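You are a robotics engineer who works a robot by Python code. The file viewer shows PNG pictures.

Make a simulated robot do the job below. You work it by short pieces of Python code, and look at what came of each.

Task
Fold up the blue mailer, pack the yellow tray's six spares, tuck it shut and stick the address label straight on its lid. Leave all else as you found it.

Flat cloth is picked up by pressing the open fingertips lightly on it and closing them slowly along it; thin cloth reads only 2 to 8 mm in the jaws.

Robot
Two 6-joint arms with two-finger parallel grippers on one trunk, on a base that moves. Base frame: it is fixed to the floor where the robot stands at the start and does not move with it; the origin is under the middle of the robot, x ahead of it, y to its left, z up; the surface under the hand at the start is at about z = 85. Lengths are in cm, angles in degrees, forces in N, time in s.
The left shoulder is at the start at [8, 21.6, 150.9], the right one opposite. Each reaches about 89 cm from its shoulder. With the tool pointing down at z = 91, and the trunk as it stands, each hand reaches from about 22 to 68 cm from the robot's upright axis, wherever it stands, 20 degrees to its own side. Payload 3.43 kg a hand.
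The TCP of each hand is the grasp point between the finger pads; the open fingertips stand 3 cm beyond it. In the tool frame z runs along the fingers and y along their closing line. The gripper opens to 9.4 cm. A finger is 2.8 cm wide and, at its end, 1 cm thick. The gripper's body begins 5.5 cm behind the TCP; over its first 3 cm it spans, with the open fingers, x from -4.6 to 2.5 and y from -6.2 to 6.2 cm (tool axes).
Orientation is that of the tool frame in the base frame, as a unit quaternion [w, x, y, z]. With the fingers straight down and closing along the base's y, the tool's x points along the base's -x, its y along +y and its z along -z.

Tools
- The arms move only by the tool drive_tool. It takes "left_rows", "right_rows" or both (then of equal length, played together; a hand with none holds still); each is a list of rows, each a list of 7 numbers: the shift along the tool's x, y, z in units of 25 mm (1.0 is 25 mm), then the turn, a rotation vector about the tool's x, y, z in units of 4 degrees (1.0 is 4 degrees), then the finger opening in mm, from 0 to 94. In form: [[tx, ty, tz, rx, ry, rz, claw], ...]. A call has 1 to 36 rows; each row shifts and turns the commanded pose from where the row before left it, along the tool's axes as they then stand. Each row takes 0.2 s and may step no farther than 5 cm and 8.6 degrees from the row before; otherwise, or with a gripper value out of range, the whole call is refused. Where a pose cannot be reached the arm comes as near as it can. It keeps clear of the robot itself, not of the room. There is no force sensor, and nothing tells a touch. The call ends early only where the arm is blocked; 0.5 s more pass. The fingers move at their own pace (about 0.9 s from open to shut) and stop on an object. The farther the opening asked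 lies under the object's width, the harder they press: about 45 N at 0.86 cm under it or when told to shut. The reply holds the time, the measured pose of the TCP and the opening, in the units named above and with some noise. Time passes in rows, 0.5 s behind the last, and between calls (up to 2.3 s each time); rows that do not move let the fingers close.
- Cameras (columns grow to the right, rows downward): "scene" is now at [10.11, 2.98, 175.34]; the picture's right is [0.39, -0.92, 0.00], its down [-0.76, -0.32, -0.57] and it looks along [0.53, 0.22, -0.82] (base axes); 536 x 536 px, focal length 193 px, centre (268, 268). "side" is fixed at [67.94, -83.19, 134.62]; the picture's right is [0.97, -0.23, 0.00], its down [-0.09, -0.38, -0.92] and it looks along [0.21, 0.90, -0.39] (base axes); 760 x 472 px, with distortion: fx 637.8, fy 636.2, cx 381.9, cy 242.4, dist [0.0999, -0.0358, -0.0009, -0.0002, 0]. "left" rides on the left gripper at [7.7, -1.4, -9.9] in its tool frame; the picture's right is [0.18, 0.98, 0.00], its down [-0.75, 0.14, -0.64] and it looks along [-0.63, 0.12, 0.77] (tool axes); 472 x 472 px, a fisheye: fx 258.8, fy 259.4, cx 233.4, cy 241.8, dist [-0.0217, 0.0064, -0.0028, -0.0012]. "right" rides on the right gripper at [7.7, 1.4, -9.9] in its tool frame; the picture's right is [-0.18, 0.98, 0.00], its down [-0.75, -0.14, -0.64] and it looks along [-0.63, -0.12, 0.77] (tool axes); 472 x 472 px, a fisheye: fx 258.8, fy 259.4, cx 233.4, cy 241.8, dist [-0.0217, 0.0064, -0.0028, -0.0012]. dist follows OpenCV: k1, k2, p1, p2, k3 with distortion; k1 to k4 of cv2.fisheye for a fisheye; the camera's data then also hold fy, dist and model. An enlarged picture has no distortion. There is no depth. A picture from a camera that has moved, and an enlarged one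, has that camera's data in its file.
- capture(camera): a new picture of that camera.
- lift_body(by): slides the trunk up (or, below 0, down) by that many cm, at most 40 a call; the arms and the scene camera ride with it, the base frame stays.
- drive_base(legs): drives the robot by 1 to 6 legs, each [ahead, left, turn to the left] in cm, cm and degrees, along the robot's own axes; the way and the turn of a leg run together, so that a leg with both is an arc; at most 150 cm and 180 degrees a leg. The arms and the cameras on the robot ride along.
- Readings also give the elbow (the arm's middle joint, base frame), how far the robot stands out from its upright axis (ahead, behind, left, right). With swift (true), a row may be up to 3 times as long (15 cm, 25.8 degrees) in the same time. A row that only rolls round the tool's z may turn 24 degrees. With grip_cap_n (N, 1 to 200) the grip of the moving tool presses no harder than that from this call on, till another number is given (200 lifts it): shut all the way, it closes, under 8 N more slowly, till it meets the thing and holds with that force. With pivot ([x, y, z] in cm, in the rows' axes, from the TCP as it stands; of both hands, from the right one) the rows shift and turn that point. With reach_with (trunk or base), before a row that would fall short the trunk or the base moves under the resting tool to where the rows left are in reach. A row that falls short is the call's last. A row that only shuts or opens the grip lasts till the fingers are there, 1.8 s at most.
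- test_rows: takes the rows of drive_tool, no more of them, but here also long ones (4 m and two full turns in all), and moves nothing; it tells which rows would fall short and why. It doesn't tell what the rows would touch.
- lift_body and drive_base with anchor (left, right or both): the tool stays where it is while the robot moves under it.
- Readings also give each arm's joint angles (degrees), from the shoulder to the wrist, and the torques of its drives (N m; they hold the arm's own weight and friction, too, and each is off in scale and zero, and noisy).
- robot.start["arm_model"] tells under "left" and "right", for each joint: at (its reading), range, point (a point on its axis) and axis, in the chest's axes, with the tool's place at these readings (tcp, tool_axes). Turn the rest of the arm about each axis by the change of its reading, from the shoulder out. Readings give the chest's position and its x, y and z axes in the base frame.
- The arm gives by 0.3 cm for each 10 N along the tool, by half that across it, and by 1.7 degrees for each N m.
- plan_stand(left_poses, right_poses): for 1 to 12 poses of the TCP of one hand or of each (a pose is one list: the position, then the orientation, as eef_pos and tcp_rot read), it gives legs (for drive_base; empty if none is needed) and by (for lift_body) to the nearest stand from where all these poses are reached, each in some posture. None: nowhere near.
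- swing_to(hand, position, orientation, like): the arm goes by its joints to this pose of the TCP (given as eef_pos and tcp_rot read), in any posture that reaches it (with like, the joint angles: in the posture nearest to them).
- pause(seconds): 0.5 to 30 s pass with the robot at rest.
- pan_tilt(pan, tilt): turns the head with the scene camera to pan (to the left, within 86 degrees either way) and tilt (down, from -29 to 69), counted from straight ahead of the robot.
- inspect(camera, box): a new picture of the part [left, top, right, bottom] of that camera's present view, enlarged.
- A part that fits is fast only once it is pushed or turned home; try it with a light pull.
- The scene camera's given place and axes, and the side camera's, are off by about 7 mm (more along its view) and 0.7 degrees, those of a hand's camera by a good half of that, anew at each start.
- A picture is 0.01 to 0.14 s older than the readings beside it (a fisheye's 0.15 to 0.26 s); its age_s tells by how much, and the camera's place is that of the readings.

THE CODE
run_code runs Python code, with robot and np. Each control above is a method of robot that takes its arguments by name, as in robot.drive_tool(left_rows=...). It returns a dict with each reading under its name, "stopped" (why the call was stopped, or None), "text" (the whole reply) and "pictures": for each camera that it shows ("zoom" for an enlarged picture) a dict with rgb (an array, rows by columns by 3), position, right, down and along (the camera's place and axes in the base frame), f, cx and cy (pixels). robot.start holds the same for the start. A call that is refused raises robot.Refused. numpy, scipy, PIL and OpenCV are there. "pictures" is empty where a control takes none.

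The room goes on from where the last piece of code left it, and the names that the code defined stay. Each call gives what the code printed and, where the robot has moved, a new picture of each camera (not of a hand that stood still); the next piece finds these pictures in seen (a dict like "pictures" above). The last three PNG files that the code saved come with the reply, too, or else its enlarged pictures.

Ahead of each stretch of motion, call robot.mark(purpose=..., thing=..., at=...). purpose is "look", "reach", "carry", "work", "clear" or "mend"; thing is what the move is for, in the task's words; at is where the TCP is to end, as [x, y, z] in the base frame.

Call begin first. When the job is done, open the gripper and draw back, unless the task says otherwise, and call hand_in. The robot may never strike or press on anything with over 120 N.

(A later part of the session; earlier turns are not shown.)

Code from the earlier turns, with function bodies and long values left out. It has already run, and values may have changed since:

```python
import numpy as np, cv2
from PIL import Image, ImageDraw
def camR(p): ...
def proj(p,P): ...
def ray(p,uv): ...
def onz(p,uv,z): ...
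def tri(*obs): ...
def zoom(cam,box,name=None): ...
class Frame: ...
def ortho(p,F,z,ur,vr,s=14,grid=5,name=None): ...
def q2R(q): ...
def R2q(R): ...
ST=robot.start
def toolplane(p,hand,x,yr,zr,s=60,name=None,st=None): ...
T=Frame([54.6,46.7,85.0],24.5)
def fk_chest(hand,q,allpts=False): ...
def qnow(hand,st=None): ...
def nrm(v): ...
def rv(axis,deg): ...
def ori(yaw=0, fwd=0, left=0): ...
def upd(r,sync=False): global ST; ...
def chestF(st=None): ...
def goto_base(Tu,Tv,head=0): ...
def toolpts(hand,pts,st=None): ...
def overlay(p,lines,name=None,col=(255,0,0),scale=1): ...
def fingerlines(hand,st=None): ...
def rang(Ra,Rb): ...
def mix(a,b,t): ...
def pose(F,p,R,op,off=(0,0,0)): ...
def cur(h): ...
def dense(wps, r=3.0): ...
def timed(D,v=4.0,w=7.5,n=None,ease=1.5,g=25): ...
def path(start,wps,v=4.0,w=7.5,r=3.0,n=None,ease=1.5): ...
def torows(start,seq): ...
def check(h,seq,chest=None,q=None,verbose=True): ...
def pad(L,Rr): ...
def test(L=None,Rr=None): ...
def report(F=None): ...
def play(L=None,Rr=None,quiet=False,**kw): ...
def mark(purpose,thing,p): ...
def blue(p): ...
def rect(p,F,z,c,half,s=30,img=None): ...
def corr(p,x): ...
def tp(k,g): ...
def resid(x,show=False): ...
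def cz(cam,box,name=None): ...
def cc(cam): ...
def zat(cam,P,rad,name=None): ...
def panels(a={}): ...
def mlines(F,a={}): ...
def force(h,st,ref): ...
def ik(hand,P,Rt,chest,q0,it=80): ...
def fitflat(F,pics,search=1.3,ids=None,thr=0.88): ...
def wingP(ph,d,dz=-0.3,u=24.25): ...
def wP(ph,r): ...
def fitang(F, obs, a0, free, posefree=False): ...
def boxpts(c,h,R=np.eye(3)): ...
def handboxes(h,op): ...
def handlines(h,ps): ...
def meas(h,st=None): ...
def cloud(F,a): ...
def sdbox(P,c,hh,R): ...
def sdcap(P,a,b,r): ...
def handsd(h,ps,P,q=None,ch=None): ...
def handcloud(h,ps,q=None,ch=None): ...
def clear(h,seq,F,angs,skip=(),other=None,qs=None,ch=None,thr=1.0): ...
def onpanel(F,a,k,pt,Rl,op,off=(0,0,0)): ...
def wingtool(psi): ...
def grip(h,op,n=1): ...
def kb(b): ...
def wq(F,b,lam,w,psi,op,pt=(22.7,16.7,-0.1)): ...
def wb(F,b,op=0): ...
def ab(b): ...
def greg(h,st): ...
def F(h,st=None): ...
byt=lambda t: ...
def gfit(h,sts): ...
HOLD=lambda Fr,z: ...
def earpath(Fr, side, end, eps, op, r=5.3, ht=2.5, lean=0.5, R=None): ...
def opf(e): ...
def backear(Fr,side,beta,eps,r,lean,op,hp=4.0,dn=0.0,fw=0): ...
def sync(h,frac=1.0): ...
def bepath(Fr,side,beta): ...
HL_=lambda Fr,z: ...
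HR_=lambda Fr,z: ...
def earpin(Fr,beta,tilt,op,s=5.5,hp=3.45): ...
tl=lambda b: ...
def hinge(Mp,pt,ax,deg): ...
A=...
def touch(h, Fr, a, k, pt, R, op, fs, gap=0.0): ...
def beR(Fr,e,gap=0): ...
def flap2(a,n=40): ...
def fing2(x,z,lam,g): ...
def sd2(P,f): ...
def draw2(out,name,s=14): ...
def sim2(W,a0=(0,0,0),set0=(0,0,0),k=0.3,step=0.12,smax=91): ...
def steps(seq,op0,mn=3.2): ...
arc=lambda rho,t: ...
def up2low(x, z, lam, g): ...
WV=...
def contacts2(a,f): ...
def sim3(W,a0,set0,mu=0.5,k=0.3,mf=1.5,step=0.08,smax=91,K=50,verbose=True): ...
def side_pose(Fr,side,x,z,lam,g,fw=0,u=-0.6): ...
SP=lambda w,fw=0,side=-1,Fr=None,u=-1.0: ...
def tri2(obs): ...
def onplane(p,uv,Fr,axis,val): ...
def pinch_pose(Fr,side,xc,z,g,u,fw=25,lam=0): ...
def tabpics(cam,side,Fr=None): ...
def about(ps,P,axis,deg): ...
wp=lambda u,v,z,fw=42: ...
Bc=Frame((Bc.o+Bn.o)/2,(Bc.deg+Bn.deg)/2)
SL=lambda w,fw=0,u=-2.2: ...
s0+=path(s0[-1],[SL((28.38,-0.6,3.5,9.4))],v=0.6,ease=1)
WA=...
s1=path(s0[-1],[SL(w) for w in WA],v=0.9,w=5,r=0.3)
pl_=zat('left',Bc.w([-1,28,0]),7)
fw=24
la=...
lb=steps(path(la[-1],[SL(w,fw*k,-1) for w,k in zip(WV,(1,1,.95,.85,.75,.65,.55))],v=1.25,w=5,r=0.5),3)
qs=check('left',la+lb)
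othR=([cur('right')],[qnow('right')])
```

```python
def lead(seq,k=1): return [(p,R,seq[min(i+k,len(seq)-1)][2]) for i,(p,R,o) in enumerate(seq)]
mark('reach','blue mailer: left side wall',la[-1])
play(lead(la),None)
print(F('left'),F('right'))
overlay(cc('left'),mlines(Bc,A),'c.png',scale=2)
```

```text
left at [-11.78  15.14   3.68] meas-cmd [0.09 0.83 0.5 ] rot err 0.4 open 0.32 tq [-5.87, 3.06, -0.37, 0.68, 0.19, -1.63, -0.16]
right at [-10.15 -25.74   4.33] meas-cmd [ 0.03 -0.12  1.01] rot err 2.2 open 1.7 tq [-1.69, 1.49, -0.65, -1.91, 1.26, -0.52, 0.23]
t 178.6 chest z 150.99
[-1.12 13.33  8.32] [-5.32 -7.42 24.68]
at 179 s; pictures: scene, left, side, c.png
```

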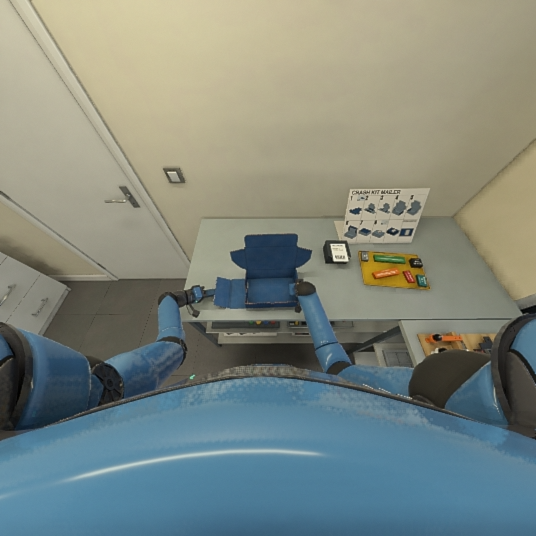

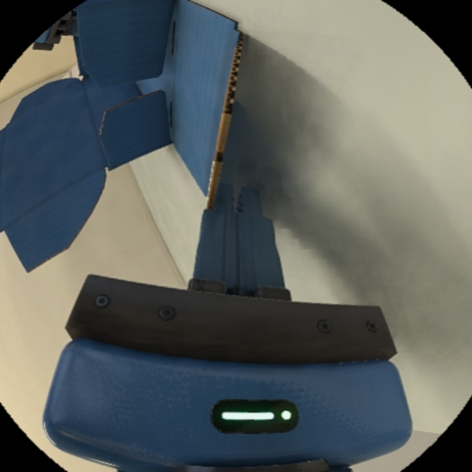

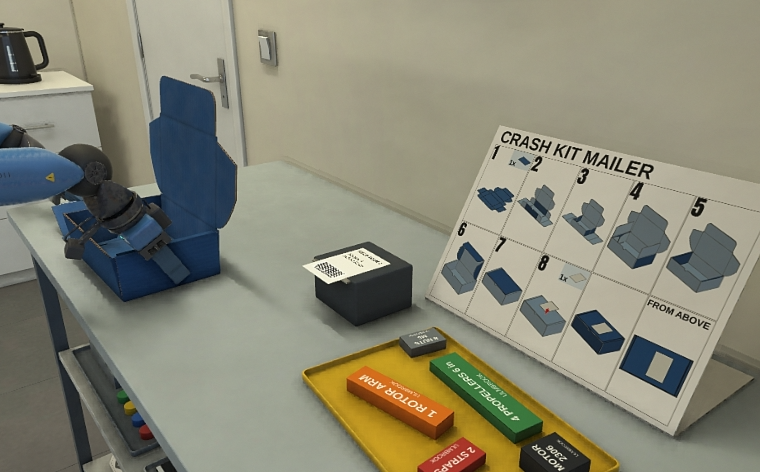

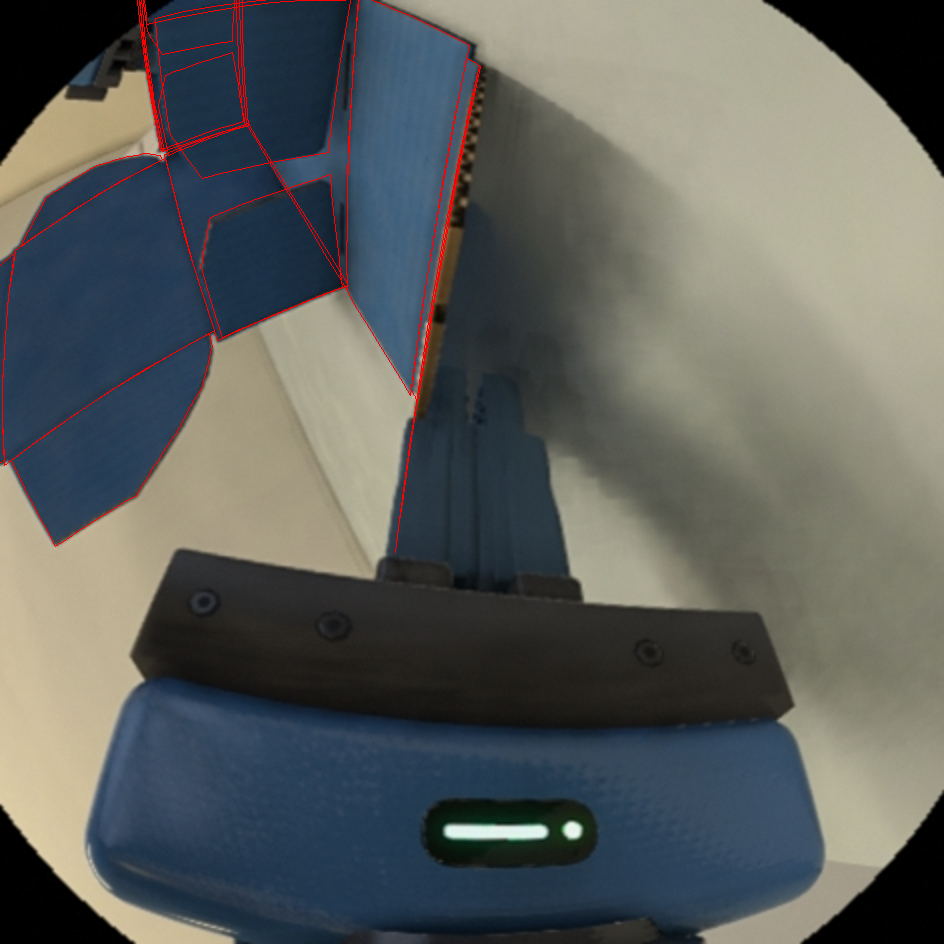

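```python
WVl=[(25.7,1.6,58,0.3),(25.0,1.9,60,1.2)]+WV[1:]
print(np.round(WVl,1))
for mu_ in (0.5,1.0):
    out=sim3([(26.2,1.0,55,0.3)]+WVl,(0,0,35),(0,0,34),mu=mu_)
```

```text
[[25.7  1.6 58.   0.3]
 [25.   1.9 60.   1.2]
 [24.2  2.1 60.   3.8]
 [23.   2.6 60.   5.6]
 [20.7  4.1 60.   5.6]
 [18.2  5.  60.   5.6]
 [15.6  5.5 58.   5.6]
 [13.1  5.6 50.   5.6]]
[25.7  1.6 58.   0.3] angles [ 2.  1. 35.] abs 38 {('c', 5): (0.1, 16.0)}
[25.   1.9 60.   1.2] angles [ 9.  2. 36.] abs 47 {('c', 3): (0.5, 12.4)}
[24.2  2.1 60.   3.8] angles [22.  8. 41.] abs 71 {('c', 3): (1.0, 11.9)}
[23.   2.6 60.   5.6] angles [36. 11. 43.] abs 89 {('c', 3): (0.9, 11.9)}
[20.7  4.1 60.   5.6] angles [49. 12. 44.] abs 105 {('c', 3): (1.0, 12.1)}
[18.2  5.  60.   5.6] angles [61. 14. 46.] abs 121 {('c', 2): (0.7, 11.4), ('c', 3): (0.4, 12.4)}
[15.6  5.5 58.   5.6] angles [75. 16. 47.] abs 137 {('c', 2): (1.3, 11.5)}
[13.1  5.6 50.   5.6] angles [90. 17. 48.] abs 156 {('c', 2): (1.5, 11.9)}
Fmax 1.8
[25.7  1.6 58.   0.3] angles [ 2.  1. 35.] abs 38 {('c', 5): (0.2, 16.0)}
[25.   1.9 60.   1.2] angles [ 7.  4. 37.] abs 48 {('c', 3): (0.6, 12.5)}
[24.2  2.1 60.   3.8] angles [20. 11. 44.] abs 75 {('c', 3): (1.2, 12.2)}
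[23.   2.6 60.   5.6] angles [34. 13. 46.] abs 92 {('c', 3): (0.8, 12.2)}
[20.7  4.1 60.   5.6] angles [47. 14. 46.] abs 107 {('c', 3): (0.8, 12.3)}
[18.2  5.  60.   5.6] angles [61. 15. 46.] abs 122 {('c', 2): (1.0, 11.4)}
[15.6  5.5 58.   5.6] angles [75. 16. 47.] abs 138 {('c', 2): (1.1, 11.6)}
[13.1  5.6 50.   5.6] angles [91. 17. 48.] abs 155 {('c', 2): (1.1, 11.8)}
Fmax 1.8
at 179 s; pictures: none, as the robot has not moved
```

```python
lb=steps(path(cur('left'),[SL(w,fw*k,-1) for w,k in zip(WVl,(1,1,1,1,.95,.85,.75,.65))],v=1.25,w=5,r=0.4),3)
mark('work','blue mailer: left side wall',lb[-1])
play(lb,None)
print(F('left'),F('right'))
A2=dict(A,sL=90,rL=17,iL=50,ebL=90)
pg_=zat('scene',Bc.w([0,8,6]),15); overlay(pg_,mlines(Bc,A2),'a.png')
overlay(cc('left'),mlines(Bc,A2),'c.png',scale=2)
pd_=zat('side',Bc.w([0,10,7]),10); overlay(pd_,mlines(Bc,A2),'b.png')
```

```text
left at [-11.06   0.43  10.1 ] meas-cmd [-0.02 -0.07 -0.05] rot err 0.3 open 5.65 tq [0.07, 7.07, -0.15, 4.59, 0.95, -0.34, -0.16]
right at [-10.15 -25.76   4.31] meas-cmd [ 0.03 -0.15  0.99] rot err 2.2 open 1.67 tq [1.22, 0.95, -1.07, -1.93, 0.38, -0.61, 0.1]
t 182.0 chest z 150.88
[ 2.02 -0.13  0.65] [-5.69 -1.58 24.36]
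at 182 s; pictures: scene, left, side, a.png, c.png, b.png
```

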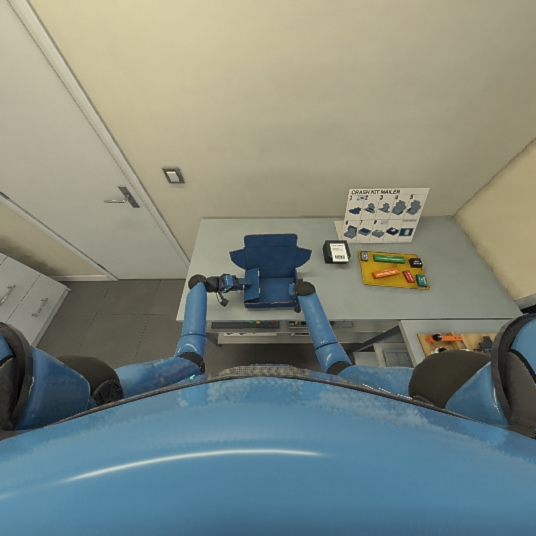

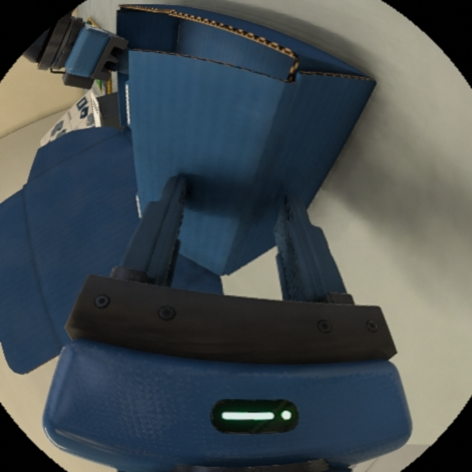

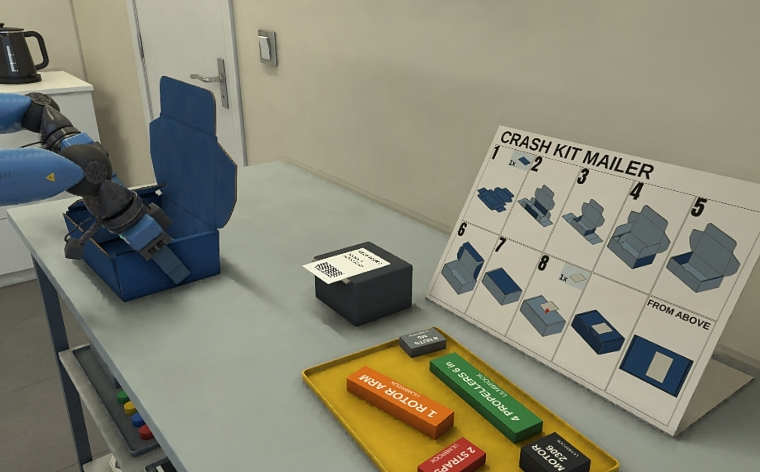

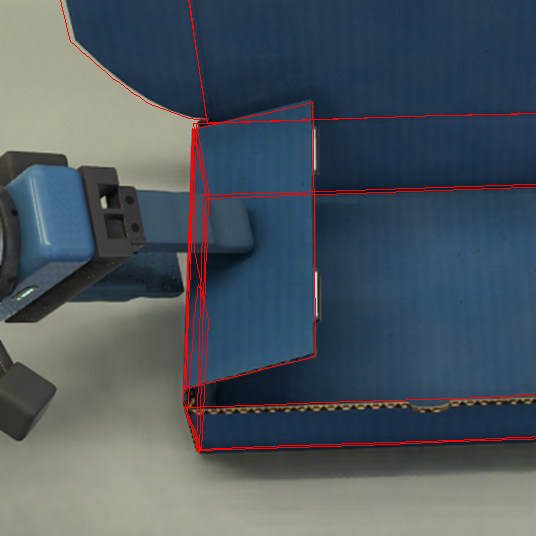

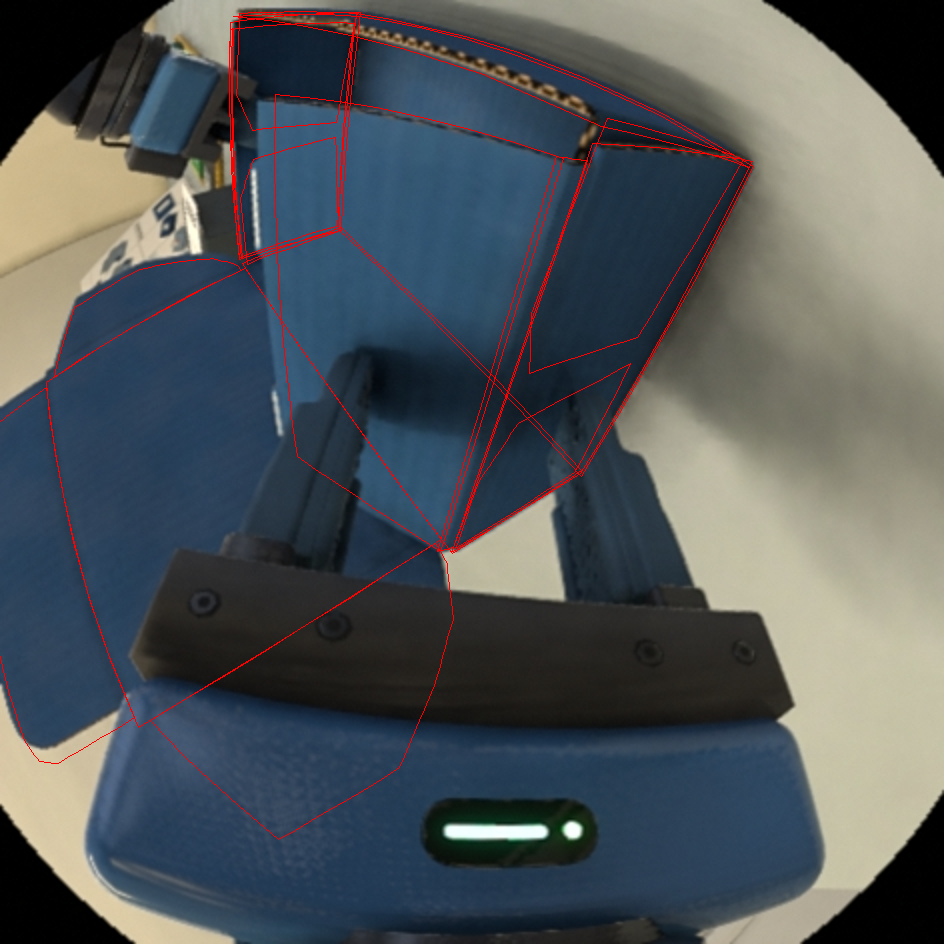

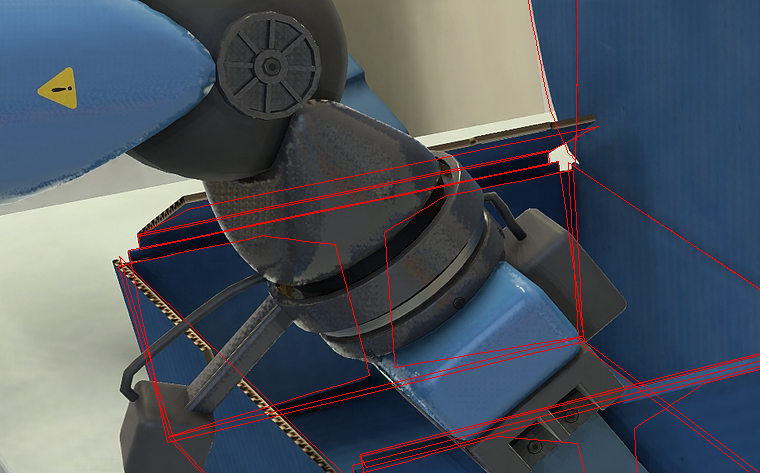

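```python
W3=[(12.95,5.5,25,5.6),(12.95,5.2,0,5.6),(12.95,4.0,0,4.8),(12.95,3.0,0,3.3),(12.97,2.5,0,1.35)]
lc=path(cur('left'),[SL(w,f_,u_) for w,f_,u_ in zip(W3,(19,24,28,31,31),(-0.7,-0.4,-0.1,0.2,0.2))],v=0.7,w=6,r=0.3)
lc=steps(lead(lc),56.5); lc=[(p,R,o if o>17 else 13.5) for p,R,o in lc]+[(lc[-1][0],lc[-1][1],13.5)]
print([round(s[2]) for s in lc])
qs=check('left',lc); test(lc,None)
r_=clear('left',lc,Bc,dict(A,sL=90,rL=90,iL=90),skip=('sL','rL','iL','efL','ebL'),other=othR,qs=qs,thr=1.2)
mark('work','blue mailer: left inner wall',lc[-1])
play(lc,None)
print(F('left'),F('right'))
for s_ in (1,-1): print('pad corner',Bc.l(toolpts('left',[[1.4,s_*ST['left_opening']/2,3]])[0]))
p1=cz('left',[190,40,350,200],'c.png')
p3=zat('scene',Bc.w([0,11,0]),9,'a.png')
```

```text
[56, 56, 56, 56, 56, 56, 56, 56, 56, 51, 45, 37, 28, 17, 14, 14, 14]
left rows 17 ik err 0.01 margin 40 jump 7 lowest(elbow/wrist/cam) 8.3 q end [-19.  -0.  86. -12. -57.  25.]
every row is in reach
left clearance {'bench': (2.8, 15), 'other hand': (11.8, 9)}
left at [-10.58  -1.17   6.53] meas-cmd [ 0.11 -0.17  0.43] rot err 0.2 open 1.5 tq [1.03, 5.32, -0.46, 3.7, -0.24, 0.19, -0.14]
right at [-10.14 -25.81   4.32] meas-cmd [ 0.04 -0.2   1.  ] rot err 2.1 open 1.67 tq [1.17, 0.59, -0.99, -2.12, 0.39, -0.66, 0.14]
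t 186.2 chest z 150.8
[-0.67 -1.51  5.07] [-5.45 -1.61 24.67]
pad corner [ 0.31 12.86  2.93]
pad corner [ 0.31 11.36  2.93]
at 186 s; pictures: scene, left, side, c.png, a.png
```

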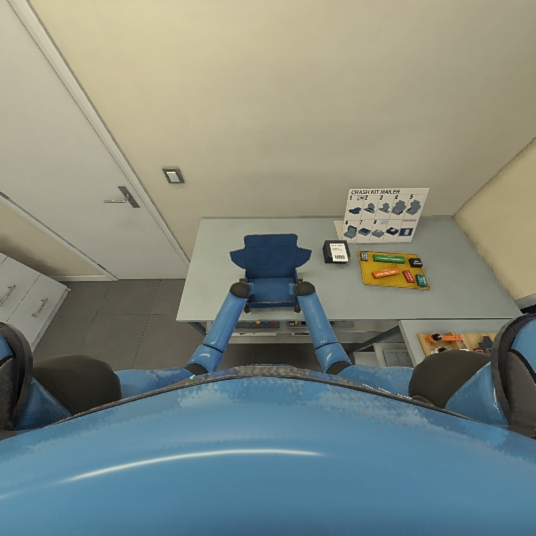

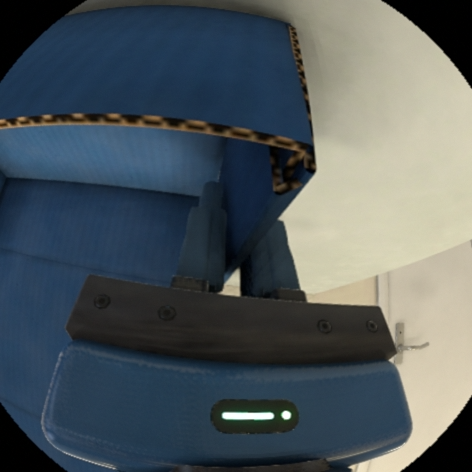

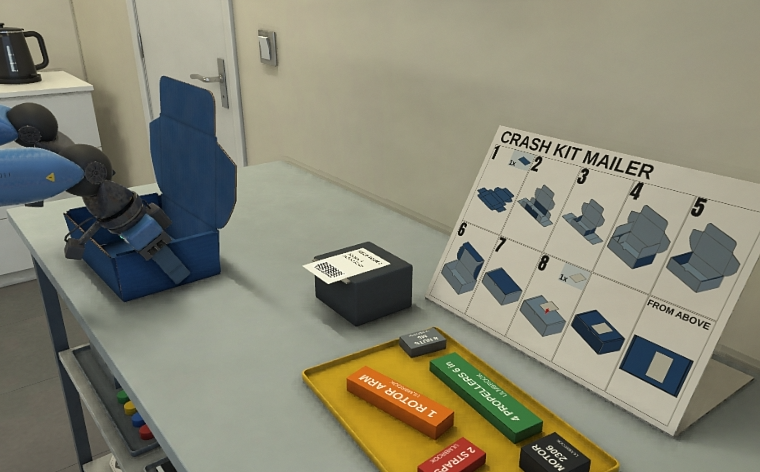

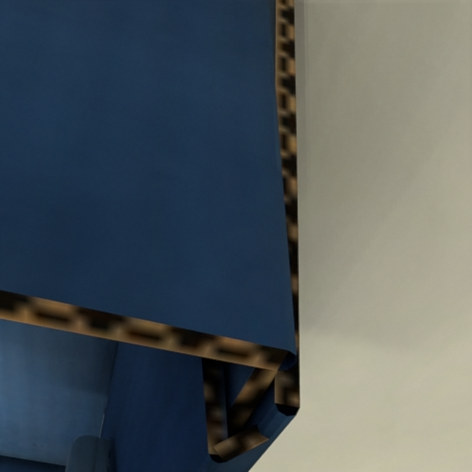

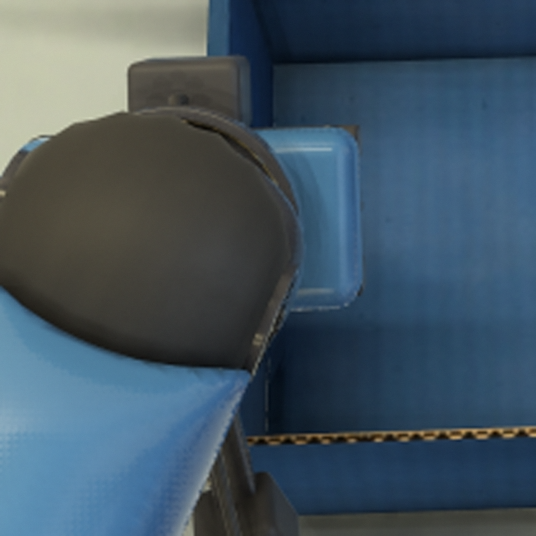

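```python
c=cur('left'); t1=(c[0]+Bc.R@np.array([0.05,-0.08,0.3]),c[1],9.5)
play([t1,t1,t1],None)
print(F('left'),F('right'))
for s_ in (1,-1): print('pad corner',Bc.l(toolpts('left',[[1.4,s_*ST['left_opening']/2,3]])[0]))
p1=cz('left',[195,95,345,245],'c.png')
p3=zat('scene',Bc.w([0,11,0]),7,'a.png')
p4=zat('side',Bc.w([-3,12,2]),5,'b.png')
```

```text
left at [-10.56  -1.14   6.5 ] meas-cmd [ 0.07 -0.07  0.1 ] rot err 0.3 open 1.32 tq [0.76, 7.24, 0.06, 4.98, -0.26, 0.36, -0.15]
right at [-10.14 -25.8    4.32] meas-cmd [ 0.04 -0.18  1.  ] rot err 2.1 open 1.67 tq [0.7, 1.65, -0.82, -2.44, 0.4, -0.62, 0.15]
t 186.8 chest z 150.89
[-0.49 -1.01  1.84] [-7.69 -2.57 26.73]
pad corner [ 0.31 12.8   2.9 ]
pad corner [ 0.32 11.48  2.9 ]
at 187 s; pictures: scene, side, c.png, a.png, b.png
```

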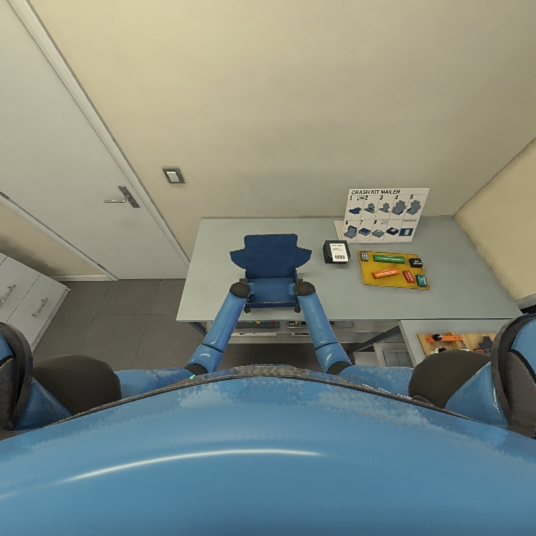

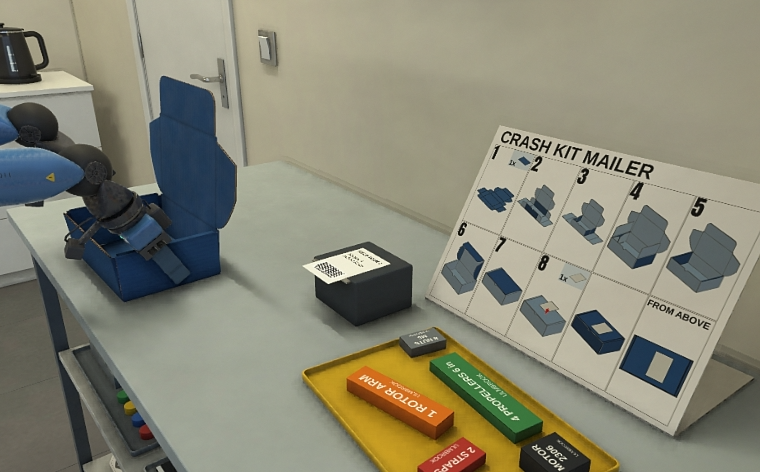

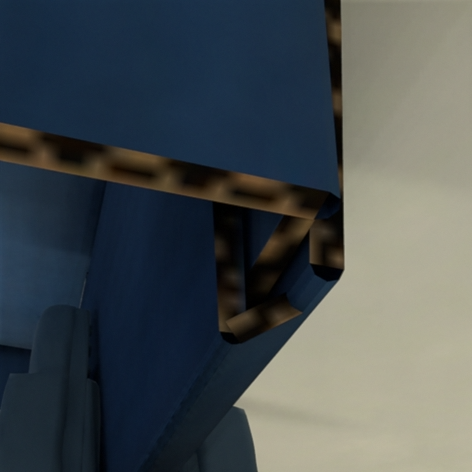

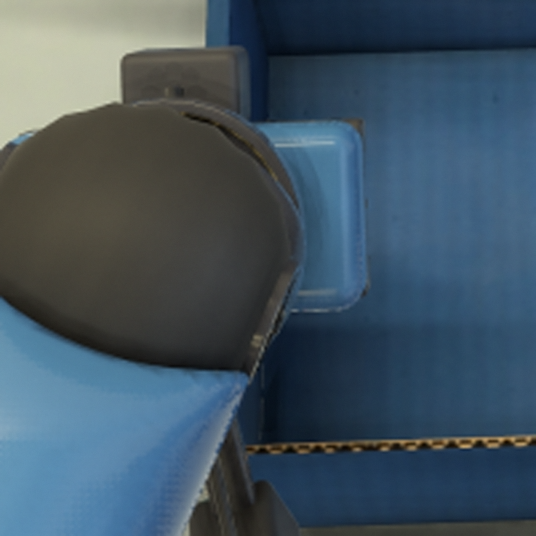

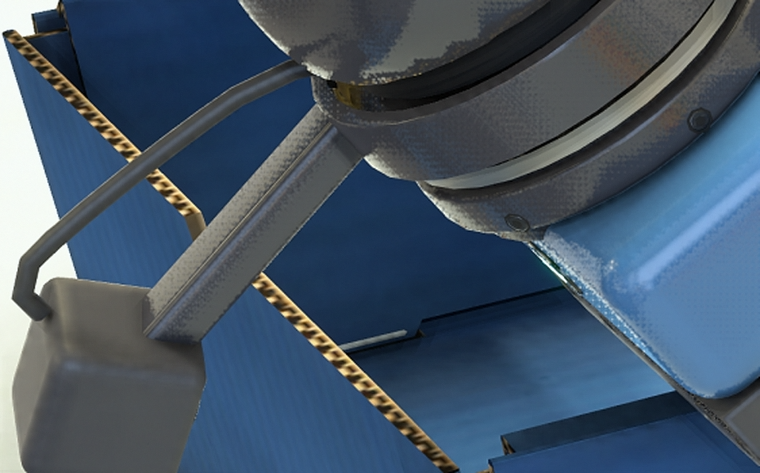

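```python
c=cur('left'); t1=(c[0]+Bc.R@np.array([0,0,-2.2]),c[1],13.8); t2=(c[0]+Bc.R@np.array([0.0,0,-3.15]),c[1],13.8)
ld=[(p,R,13.8) for p,R,o in path(c,[t1],v=0.7,ease=1)+path(t1,[t2],v=0.4,ease=1)]; ld+=[(t2[0],t2[1],17.0)]
mark('work','blue mailer: left inner wall',t2)
play(ld,None)
print(F('left'),F('right'))
for s_ in (1,-1): print('pad corner',Bc.l(toolpts('left',[[1.4,s_*ST['left_opening']/2,3]])[0]))
p1=cz('left',[195,160,345,310],'c.png')
p4=zat('side',Bc.w([-3,12,0.5]),2.5,'b.png')
```

```text
left at [-10.51  -1.28   4.52] meas-cmd [ 0.13 -0.2   1.27] rot err 1.6 open 1.88 tq [-1.03, -0.46, -0.41, -0.88, 0.89, -0.1, -0.16]
right at [-10.13 -25.8    4.33] meas-cmd [ 0.05 -0.19  1.01] rot err 2.0 open 1.67 tq [0.98, -0.09, -0.78, -1.86, 0.53, -0.89, 0.08]
t 189.5 chest z 150.81
[-0.85  3.03 17.76] [-2.75 -1.77 22.43]
pad corner [ 0.28 12.93  0.91]
pad corner [ 0.28 11.05  0.92]
at 189 s; pictures: scene, left, side, c.png, b.png
```

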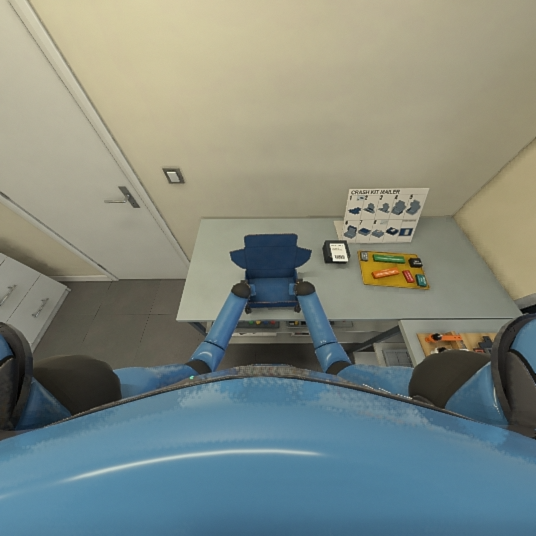

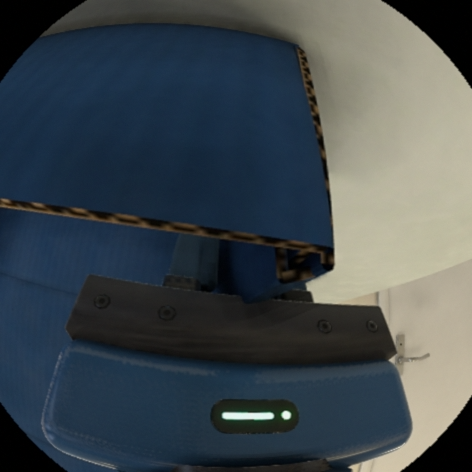

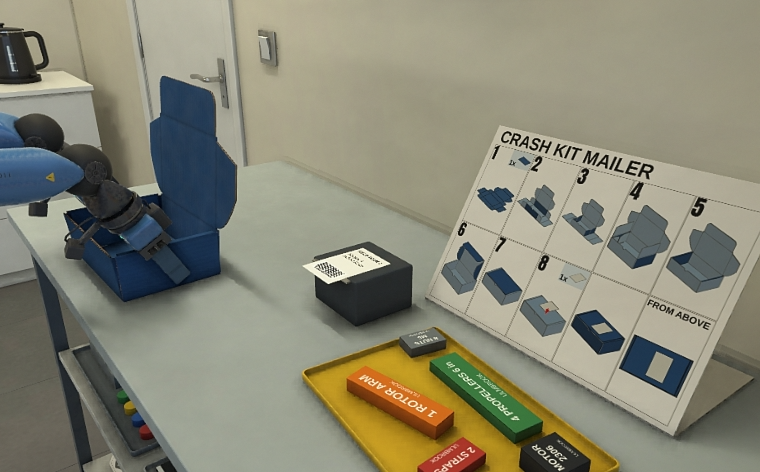

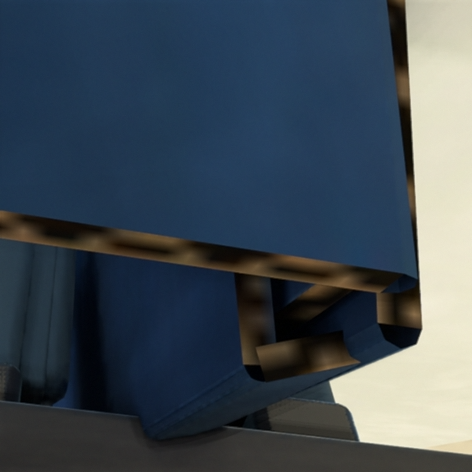

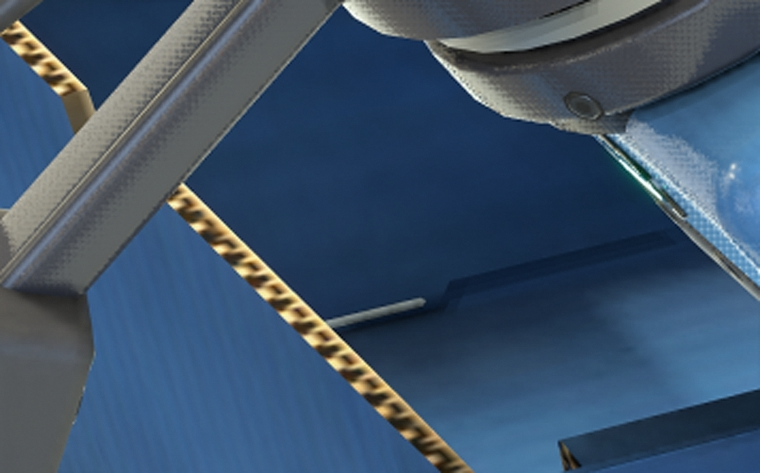

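```python
c=cur('left'); t1=(c[0]+Bc.R@np.array([0,0.05,0.15]),c[1],9.5)
play([t1,t1,t1],None)
print(F('left'),F('right'))
for s_ in (1,-1): print('pad corner',Bc.l(toolpts('left',[[1.4,s_*ST['left_opening']/2,3]])[0]))
p1=cz('left',[195,160,345,310],'c.png')
p4=zat('side',Bc.w([-3,12,0.5]),2.5,'b.png')
```

```text
left at [-10.51  -1.16   4.41] meas-cmd [ 0.13 -0.13  1.01] rot err 1.8 open 1.52 tq [-1.11, 1.45, -0.7, -0.16, 0.75, -0.15, -0.18]
right at [-10.14 -25.8    4.33] meas-cmd [ 0.04 -0.18  1.01] rot err 2.0 open 1.69 tq [0.57, 0.94, -1.08, -2.0, 0.49, -0.85, 0.17]
t 190.6 chest z 150.81
[-1.23  2.98 15.8 ] [-4.52 -2.48 23.74]
pad corner [ 0.27 12.88  0.8 ]
pad corner [ 0.29 11.36  0.8 ]
at 191 s; pictures: scene, left, side, c.png, b.png
```

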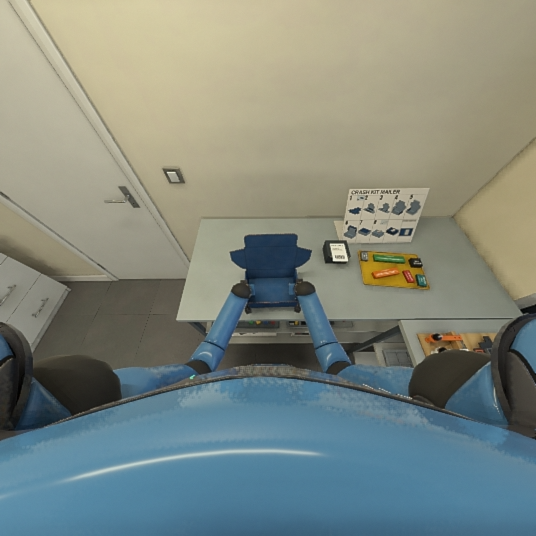

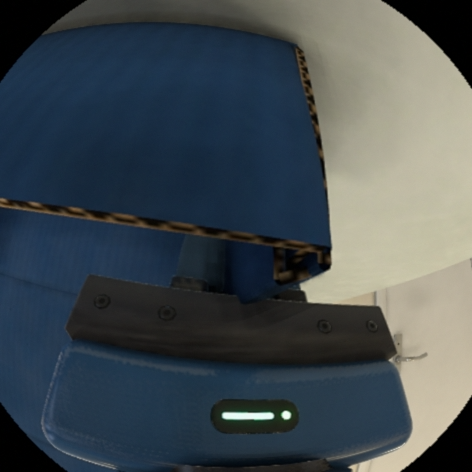

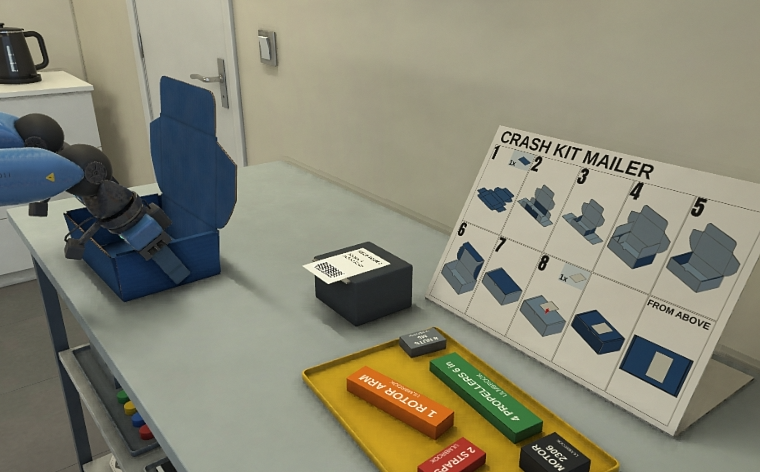

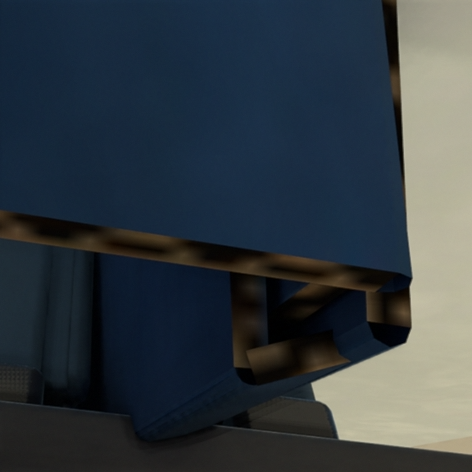

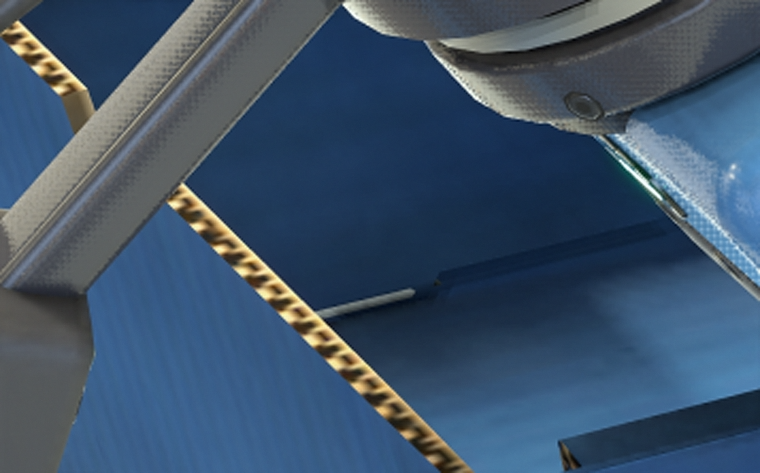

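```python
c=cur('left'); Pr=c[0]+c[1]@np.array([2.5,0,-5.7]); t1=about(c,Pr,Bc.R[:,0],1.2); t1=(t1[0]+Bc.R@np.array([0,0,0.85]),t1[1],9.5)
print(Bc.l(t1[0]+t1[1]@np.array([1.4,0,3])))
play(path(c,[t1],n=3),None)
print(F('left'),F('right'))
for s_ in (1,-1): print('pad corner',Bc.l(toolpts('left',[[1.4,s_*ST['left_opening']/2,3]])[0]))
p1=cz('left',[195,160,345,310],'c.png')
p4=zat('side',Bc.w([-3,12,0.5]),2.5,'b.png')
```

```text
[ 0.25 12.41  0.65]
left at [-10.55  -1.09   4.35] meas-cmd [ 0.08 -0.14  0.1 ] rot err 1.7 open 1.32 tq [-1.07, 6.02, 0.3, 3.73, 0.1, 0.7, -0.23]
right at [-10.14 -25.8    4.31] meas-cmd [ 0.04 -0.18  0.99] rot err 2.2 open 1.69 tq [0.55, 1.89, -1.01, -2.13, 0.41, -0.61, 0.2]
t 191.8 chest z 150.88
[-1.37  2.32  6.09] [-7.2  -2.75 25.68]
pad corner [ 0.24 12.89  0.75]
pad corner [ 0.24 11.57  0.73]
at 192 s; pictures: scene, side, c.png, b.png
```

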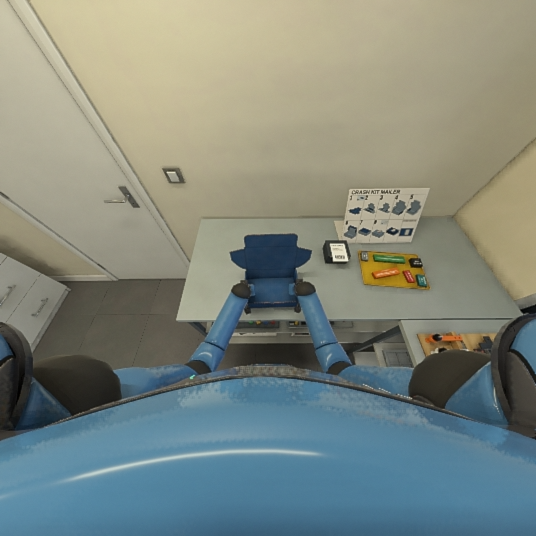

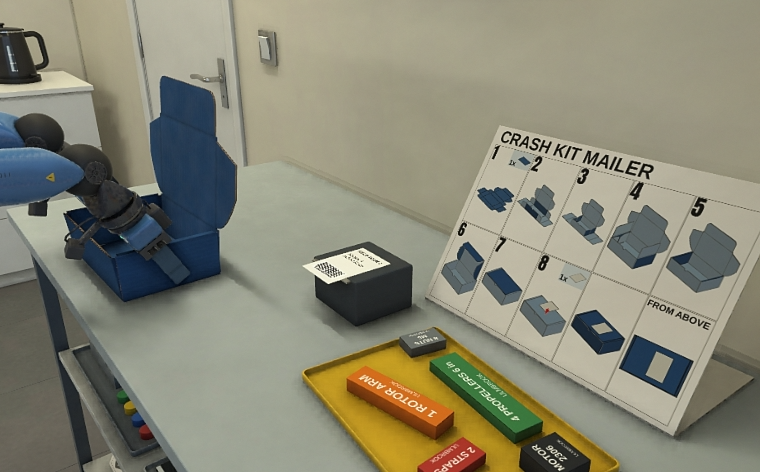

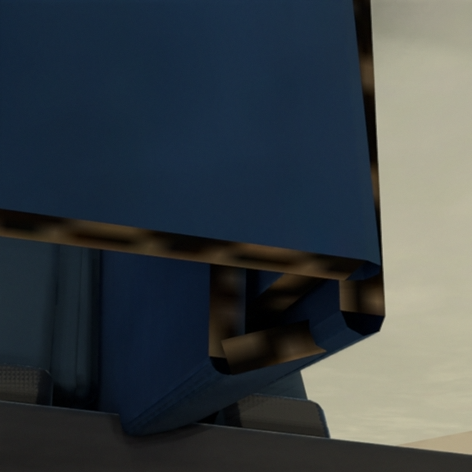

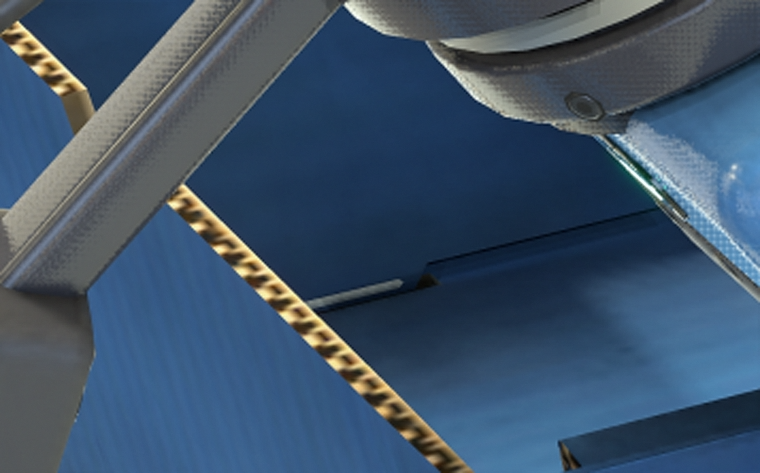

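```python
c=cur('left'); t1=(c[0]+Bc.R@np.array([0,0.08,-1.25]),c[1],9.5)
play(path(c,[t1],n=4),None,quiet=True); print(F('left'),ST['left_opening']); op_=ST['left_opening']*10+3.3
play(grip('left',op_),None)
print(F('left'),F('right'))
for s_ in (1,-1): print('pad corner',Bc.l(toolpts('left',[[1.4,s_*ST['left_opening']/2,3]])[0]))
p1=cz('left',[195,160,345,310],'c.png')
p4=zat('side',Bc.w([-3,12,0.5]),2.5,'b.png')
```

```text
[-2.48  5.12 24.42] 1.32
left at [-10.42  -1.06   4.26] meas-cmd [ 0.22 -0.2   1.26] rot err 1.8 open 1.63 tq [-1.34, -0.97, -0.4, -2.36, 1.1, -0.31, -0.11]
right at [-10.13 -25.79   4.33] meas-cmd [ 0.05 -0.18  1.01] rot err 2.0 open 1.69 tq [0.36, 0.42, -0.69, -2.47, 0.45, -1.02, 0.19]
t 193.5 chest z 150.84
[-2.55  3.94 22.44] [-4.22 -2.61 24.64]
pad corner [ 0.37 13.06  0.66]
pad corner [ 0.37 11.43  0.64]
at 194 s; pictures: scene, left, side, c.png, b.png
```

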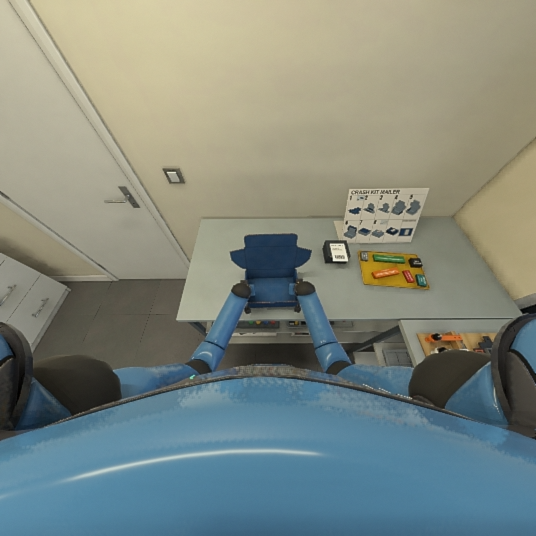

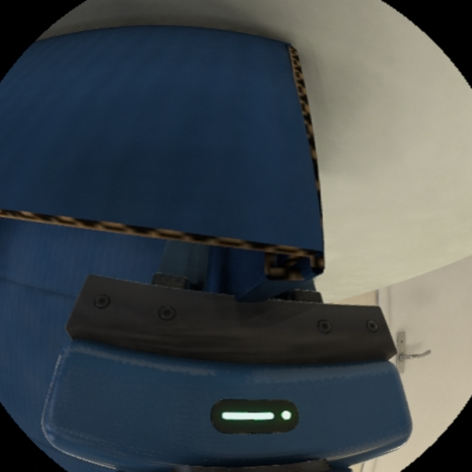

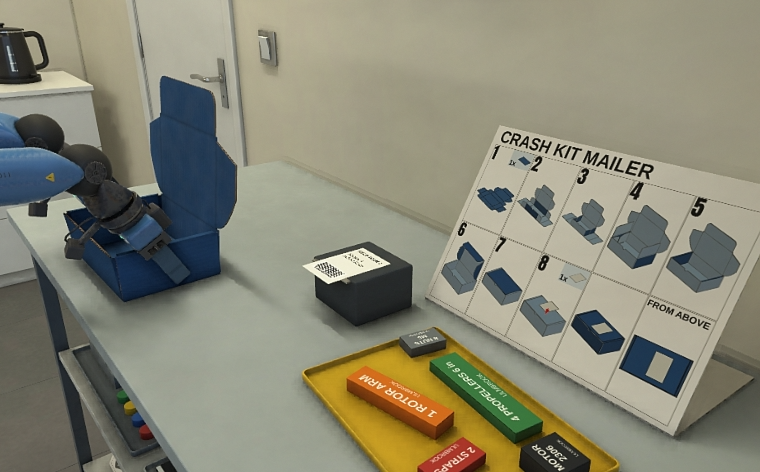

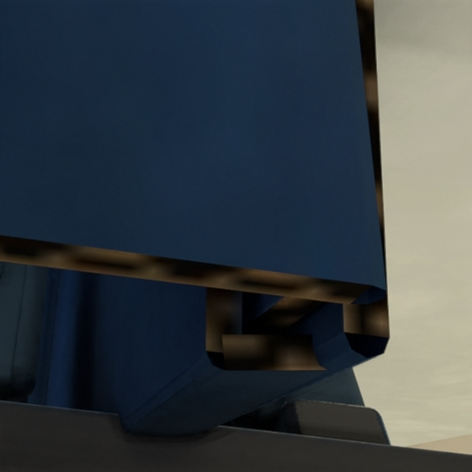

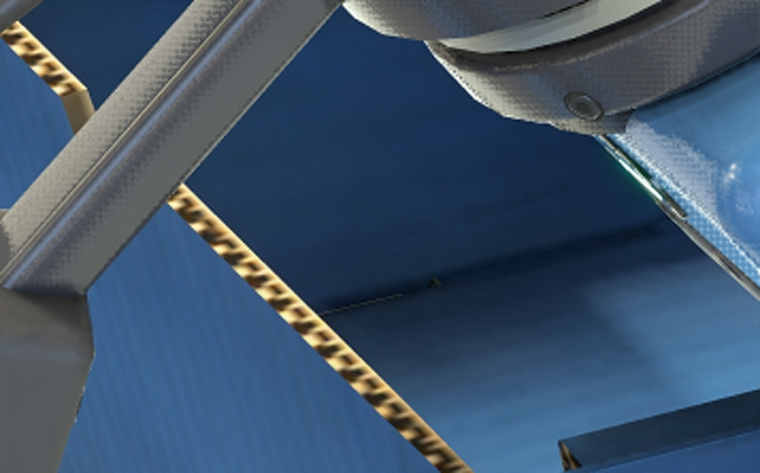

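```python
cl=cur('left'); cr=cur('right')
tl=pinch_pose(Bc,1,12.25,1.7,1.63,0.3,fw=31); tr=pinch_pose(Bc,-1,12.35,1.7,1.69,0.2,fw=31)
tl=(tl[0],tl[1],cl[2]); tr=(tr[0],tr[1],cr[2])
Ll=path(cl,[tl],n=4)+[(tl[0],tl[1],26.)]; Rr=path(cr,[tr],n=4)+[(tr[0],tr[1],26.)]
mark('clear','blue mailer: side walls',tr)
play(Ll,Rr)
print(F('left'),F('right'))
p1=cz('left',[180,60,380,260],'a.png')
p2=cz('right',[110,50,310,250],'c.png')
p4=zat('side',Bc.w([-3,12,0.5]),2.5,'b.png')
```

```text
left at [-10.65  -1.07   5.3 ] meas-cmd [-0.07 -0.03 -0.  ] rot err 0.2 open 2.67 tq [-0.21, 7.55, 0.16, 5.27, -0.18, 0.69, -0.09]
right at [-10.12 -25.77   5.28] meas-cmd [-0.06 -0.13 -0.02] rot err 0.8 open 2.6 tq [1.22, 10.21, -0.77, 6.58, -0.08, 0.23, 0.22]
t 195.8 chest z 150.85
[-0.77  0.67  1.57] [-0.71 -0.48  0.13]
at 196 s; pictures: scene, right, left, side, a.png, c.png, b.png
```

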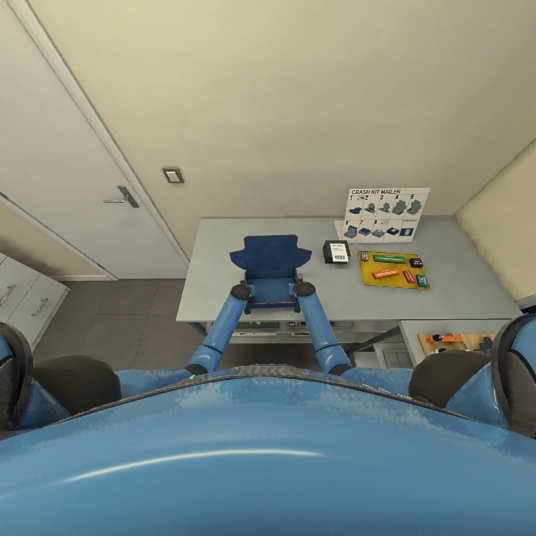

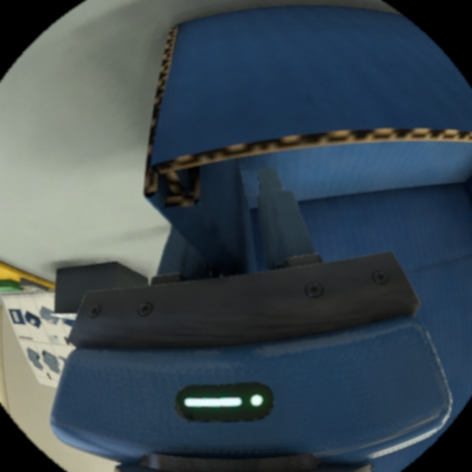

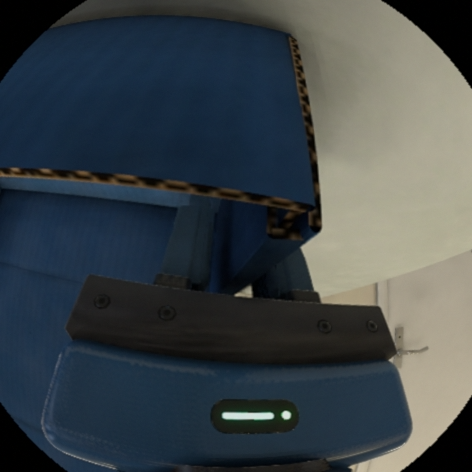

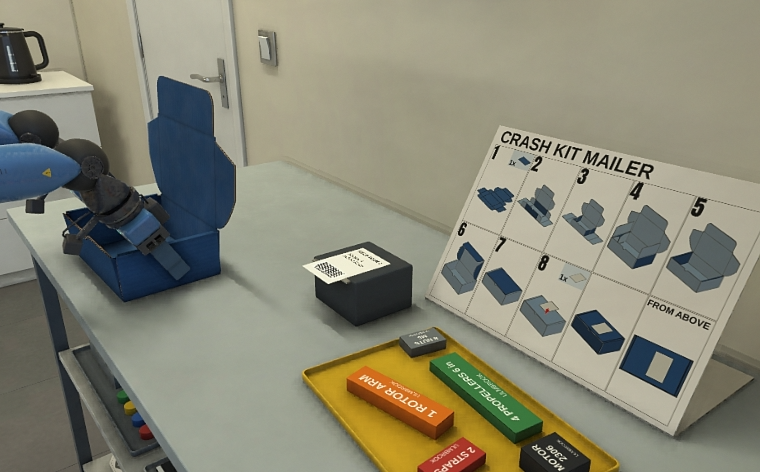

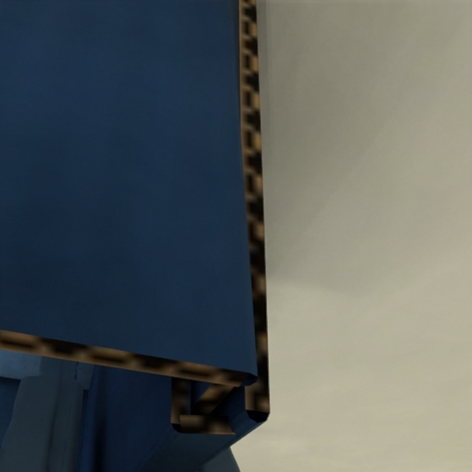

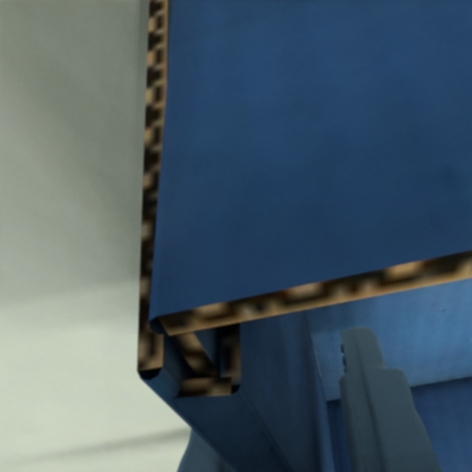

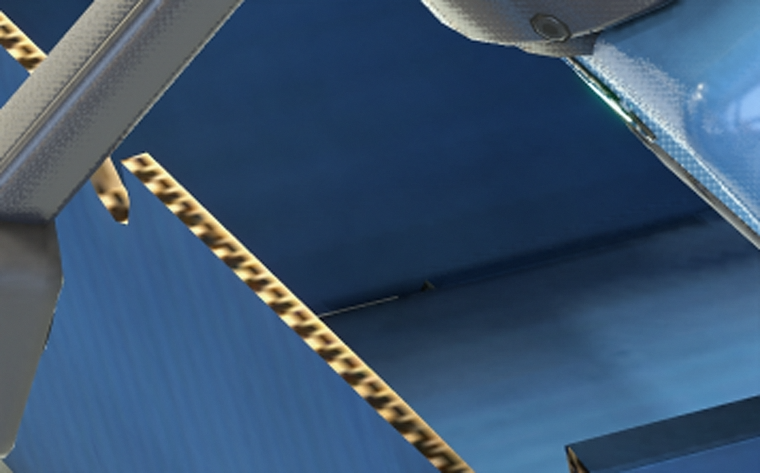

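```python
A.update(sL=89,rL=83,iL=97,sR=89,rR=83,iR=97)
ts=zat('scene',T.w([4,-79,1]),21); Image.fromarray(ts['rgb']).resize((1072,1072),Image.BICUBIC).save('a.png')
td=cz('side',[290,300,630,472]); Image.fromarray(td['rgb']).resize((td['rgb'].shape[1]*3//2,td['rgb'].shape[0]*3//2),Image.BICUBIC).save('b.png')
ortho(ts,T,2.0,(-12,20),(-100,-56),s=25,grid=5,name='c.png')
```

```text
at 196 s; pictures: a.png, b.png, c.png
```

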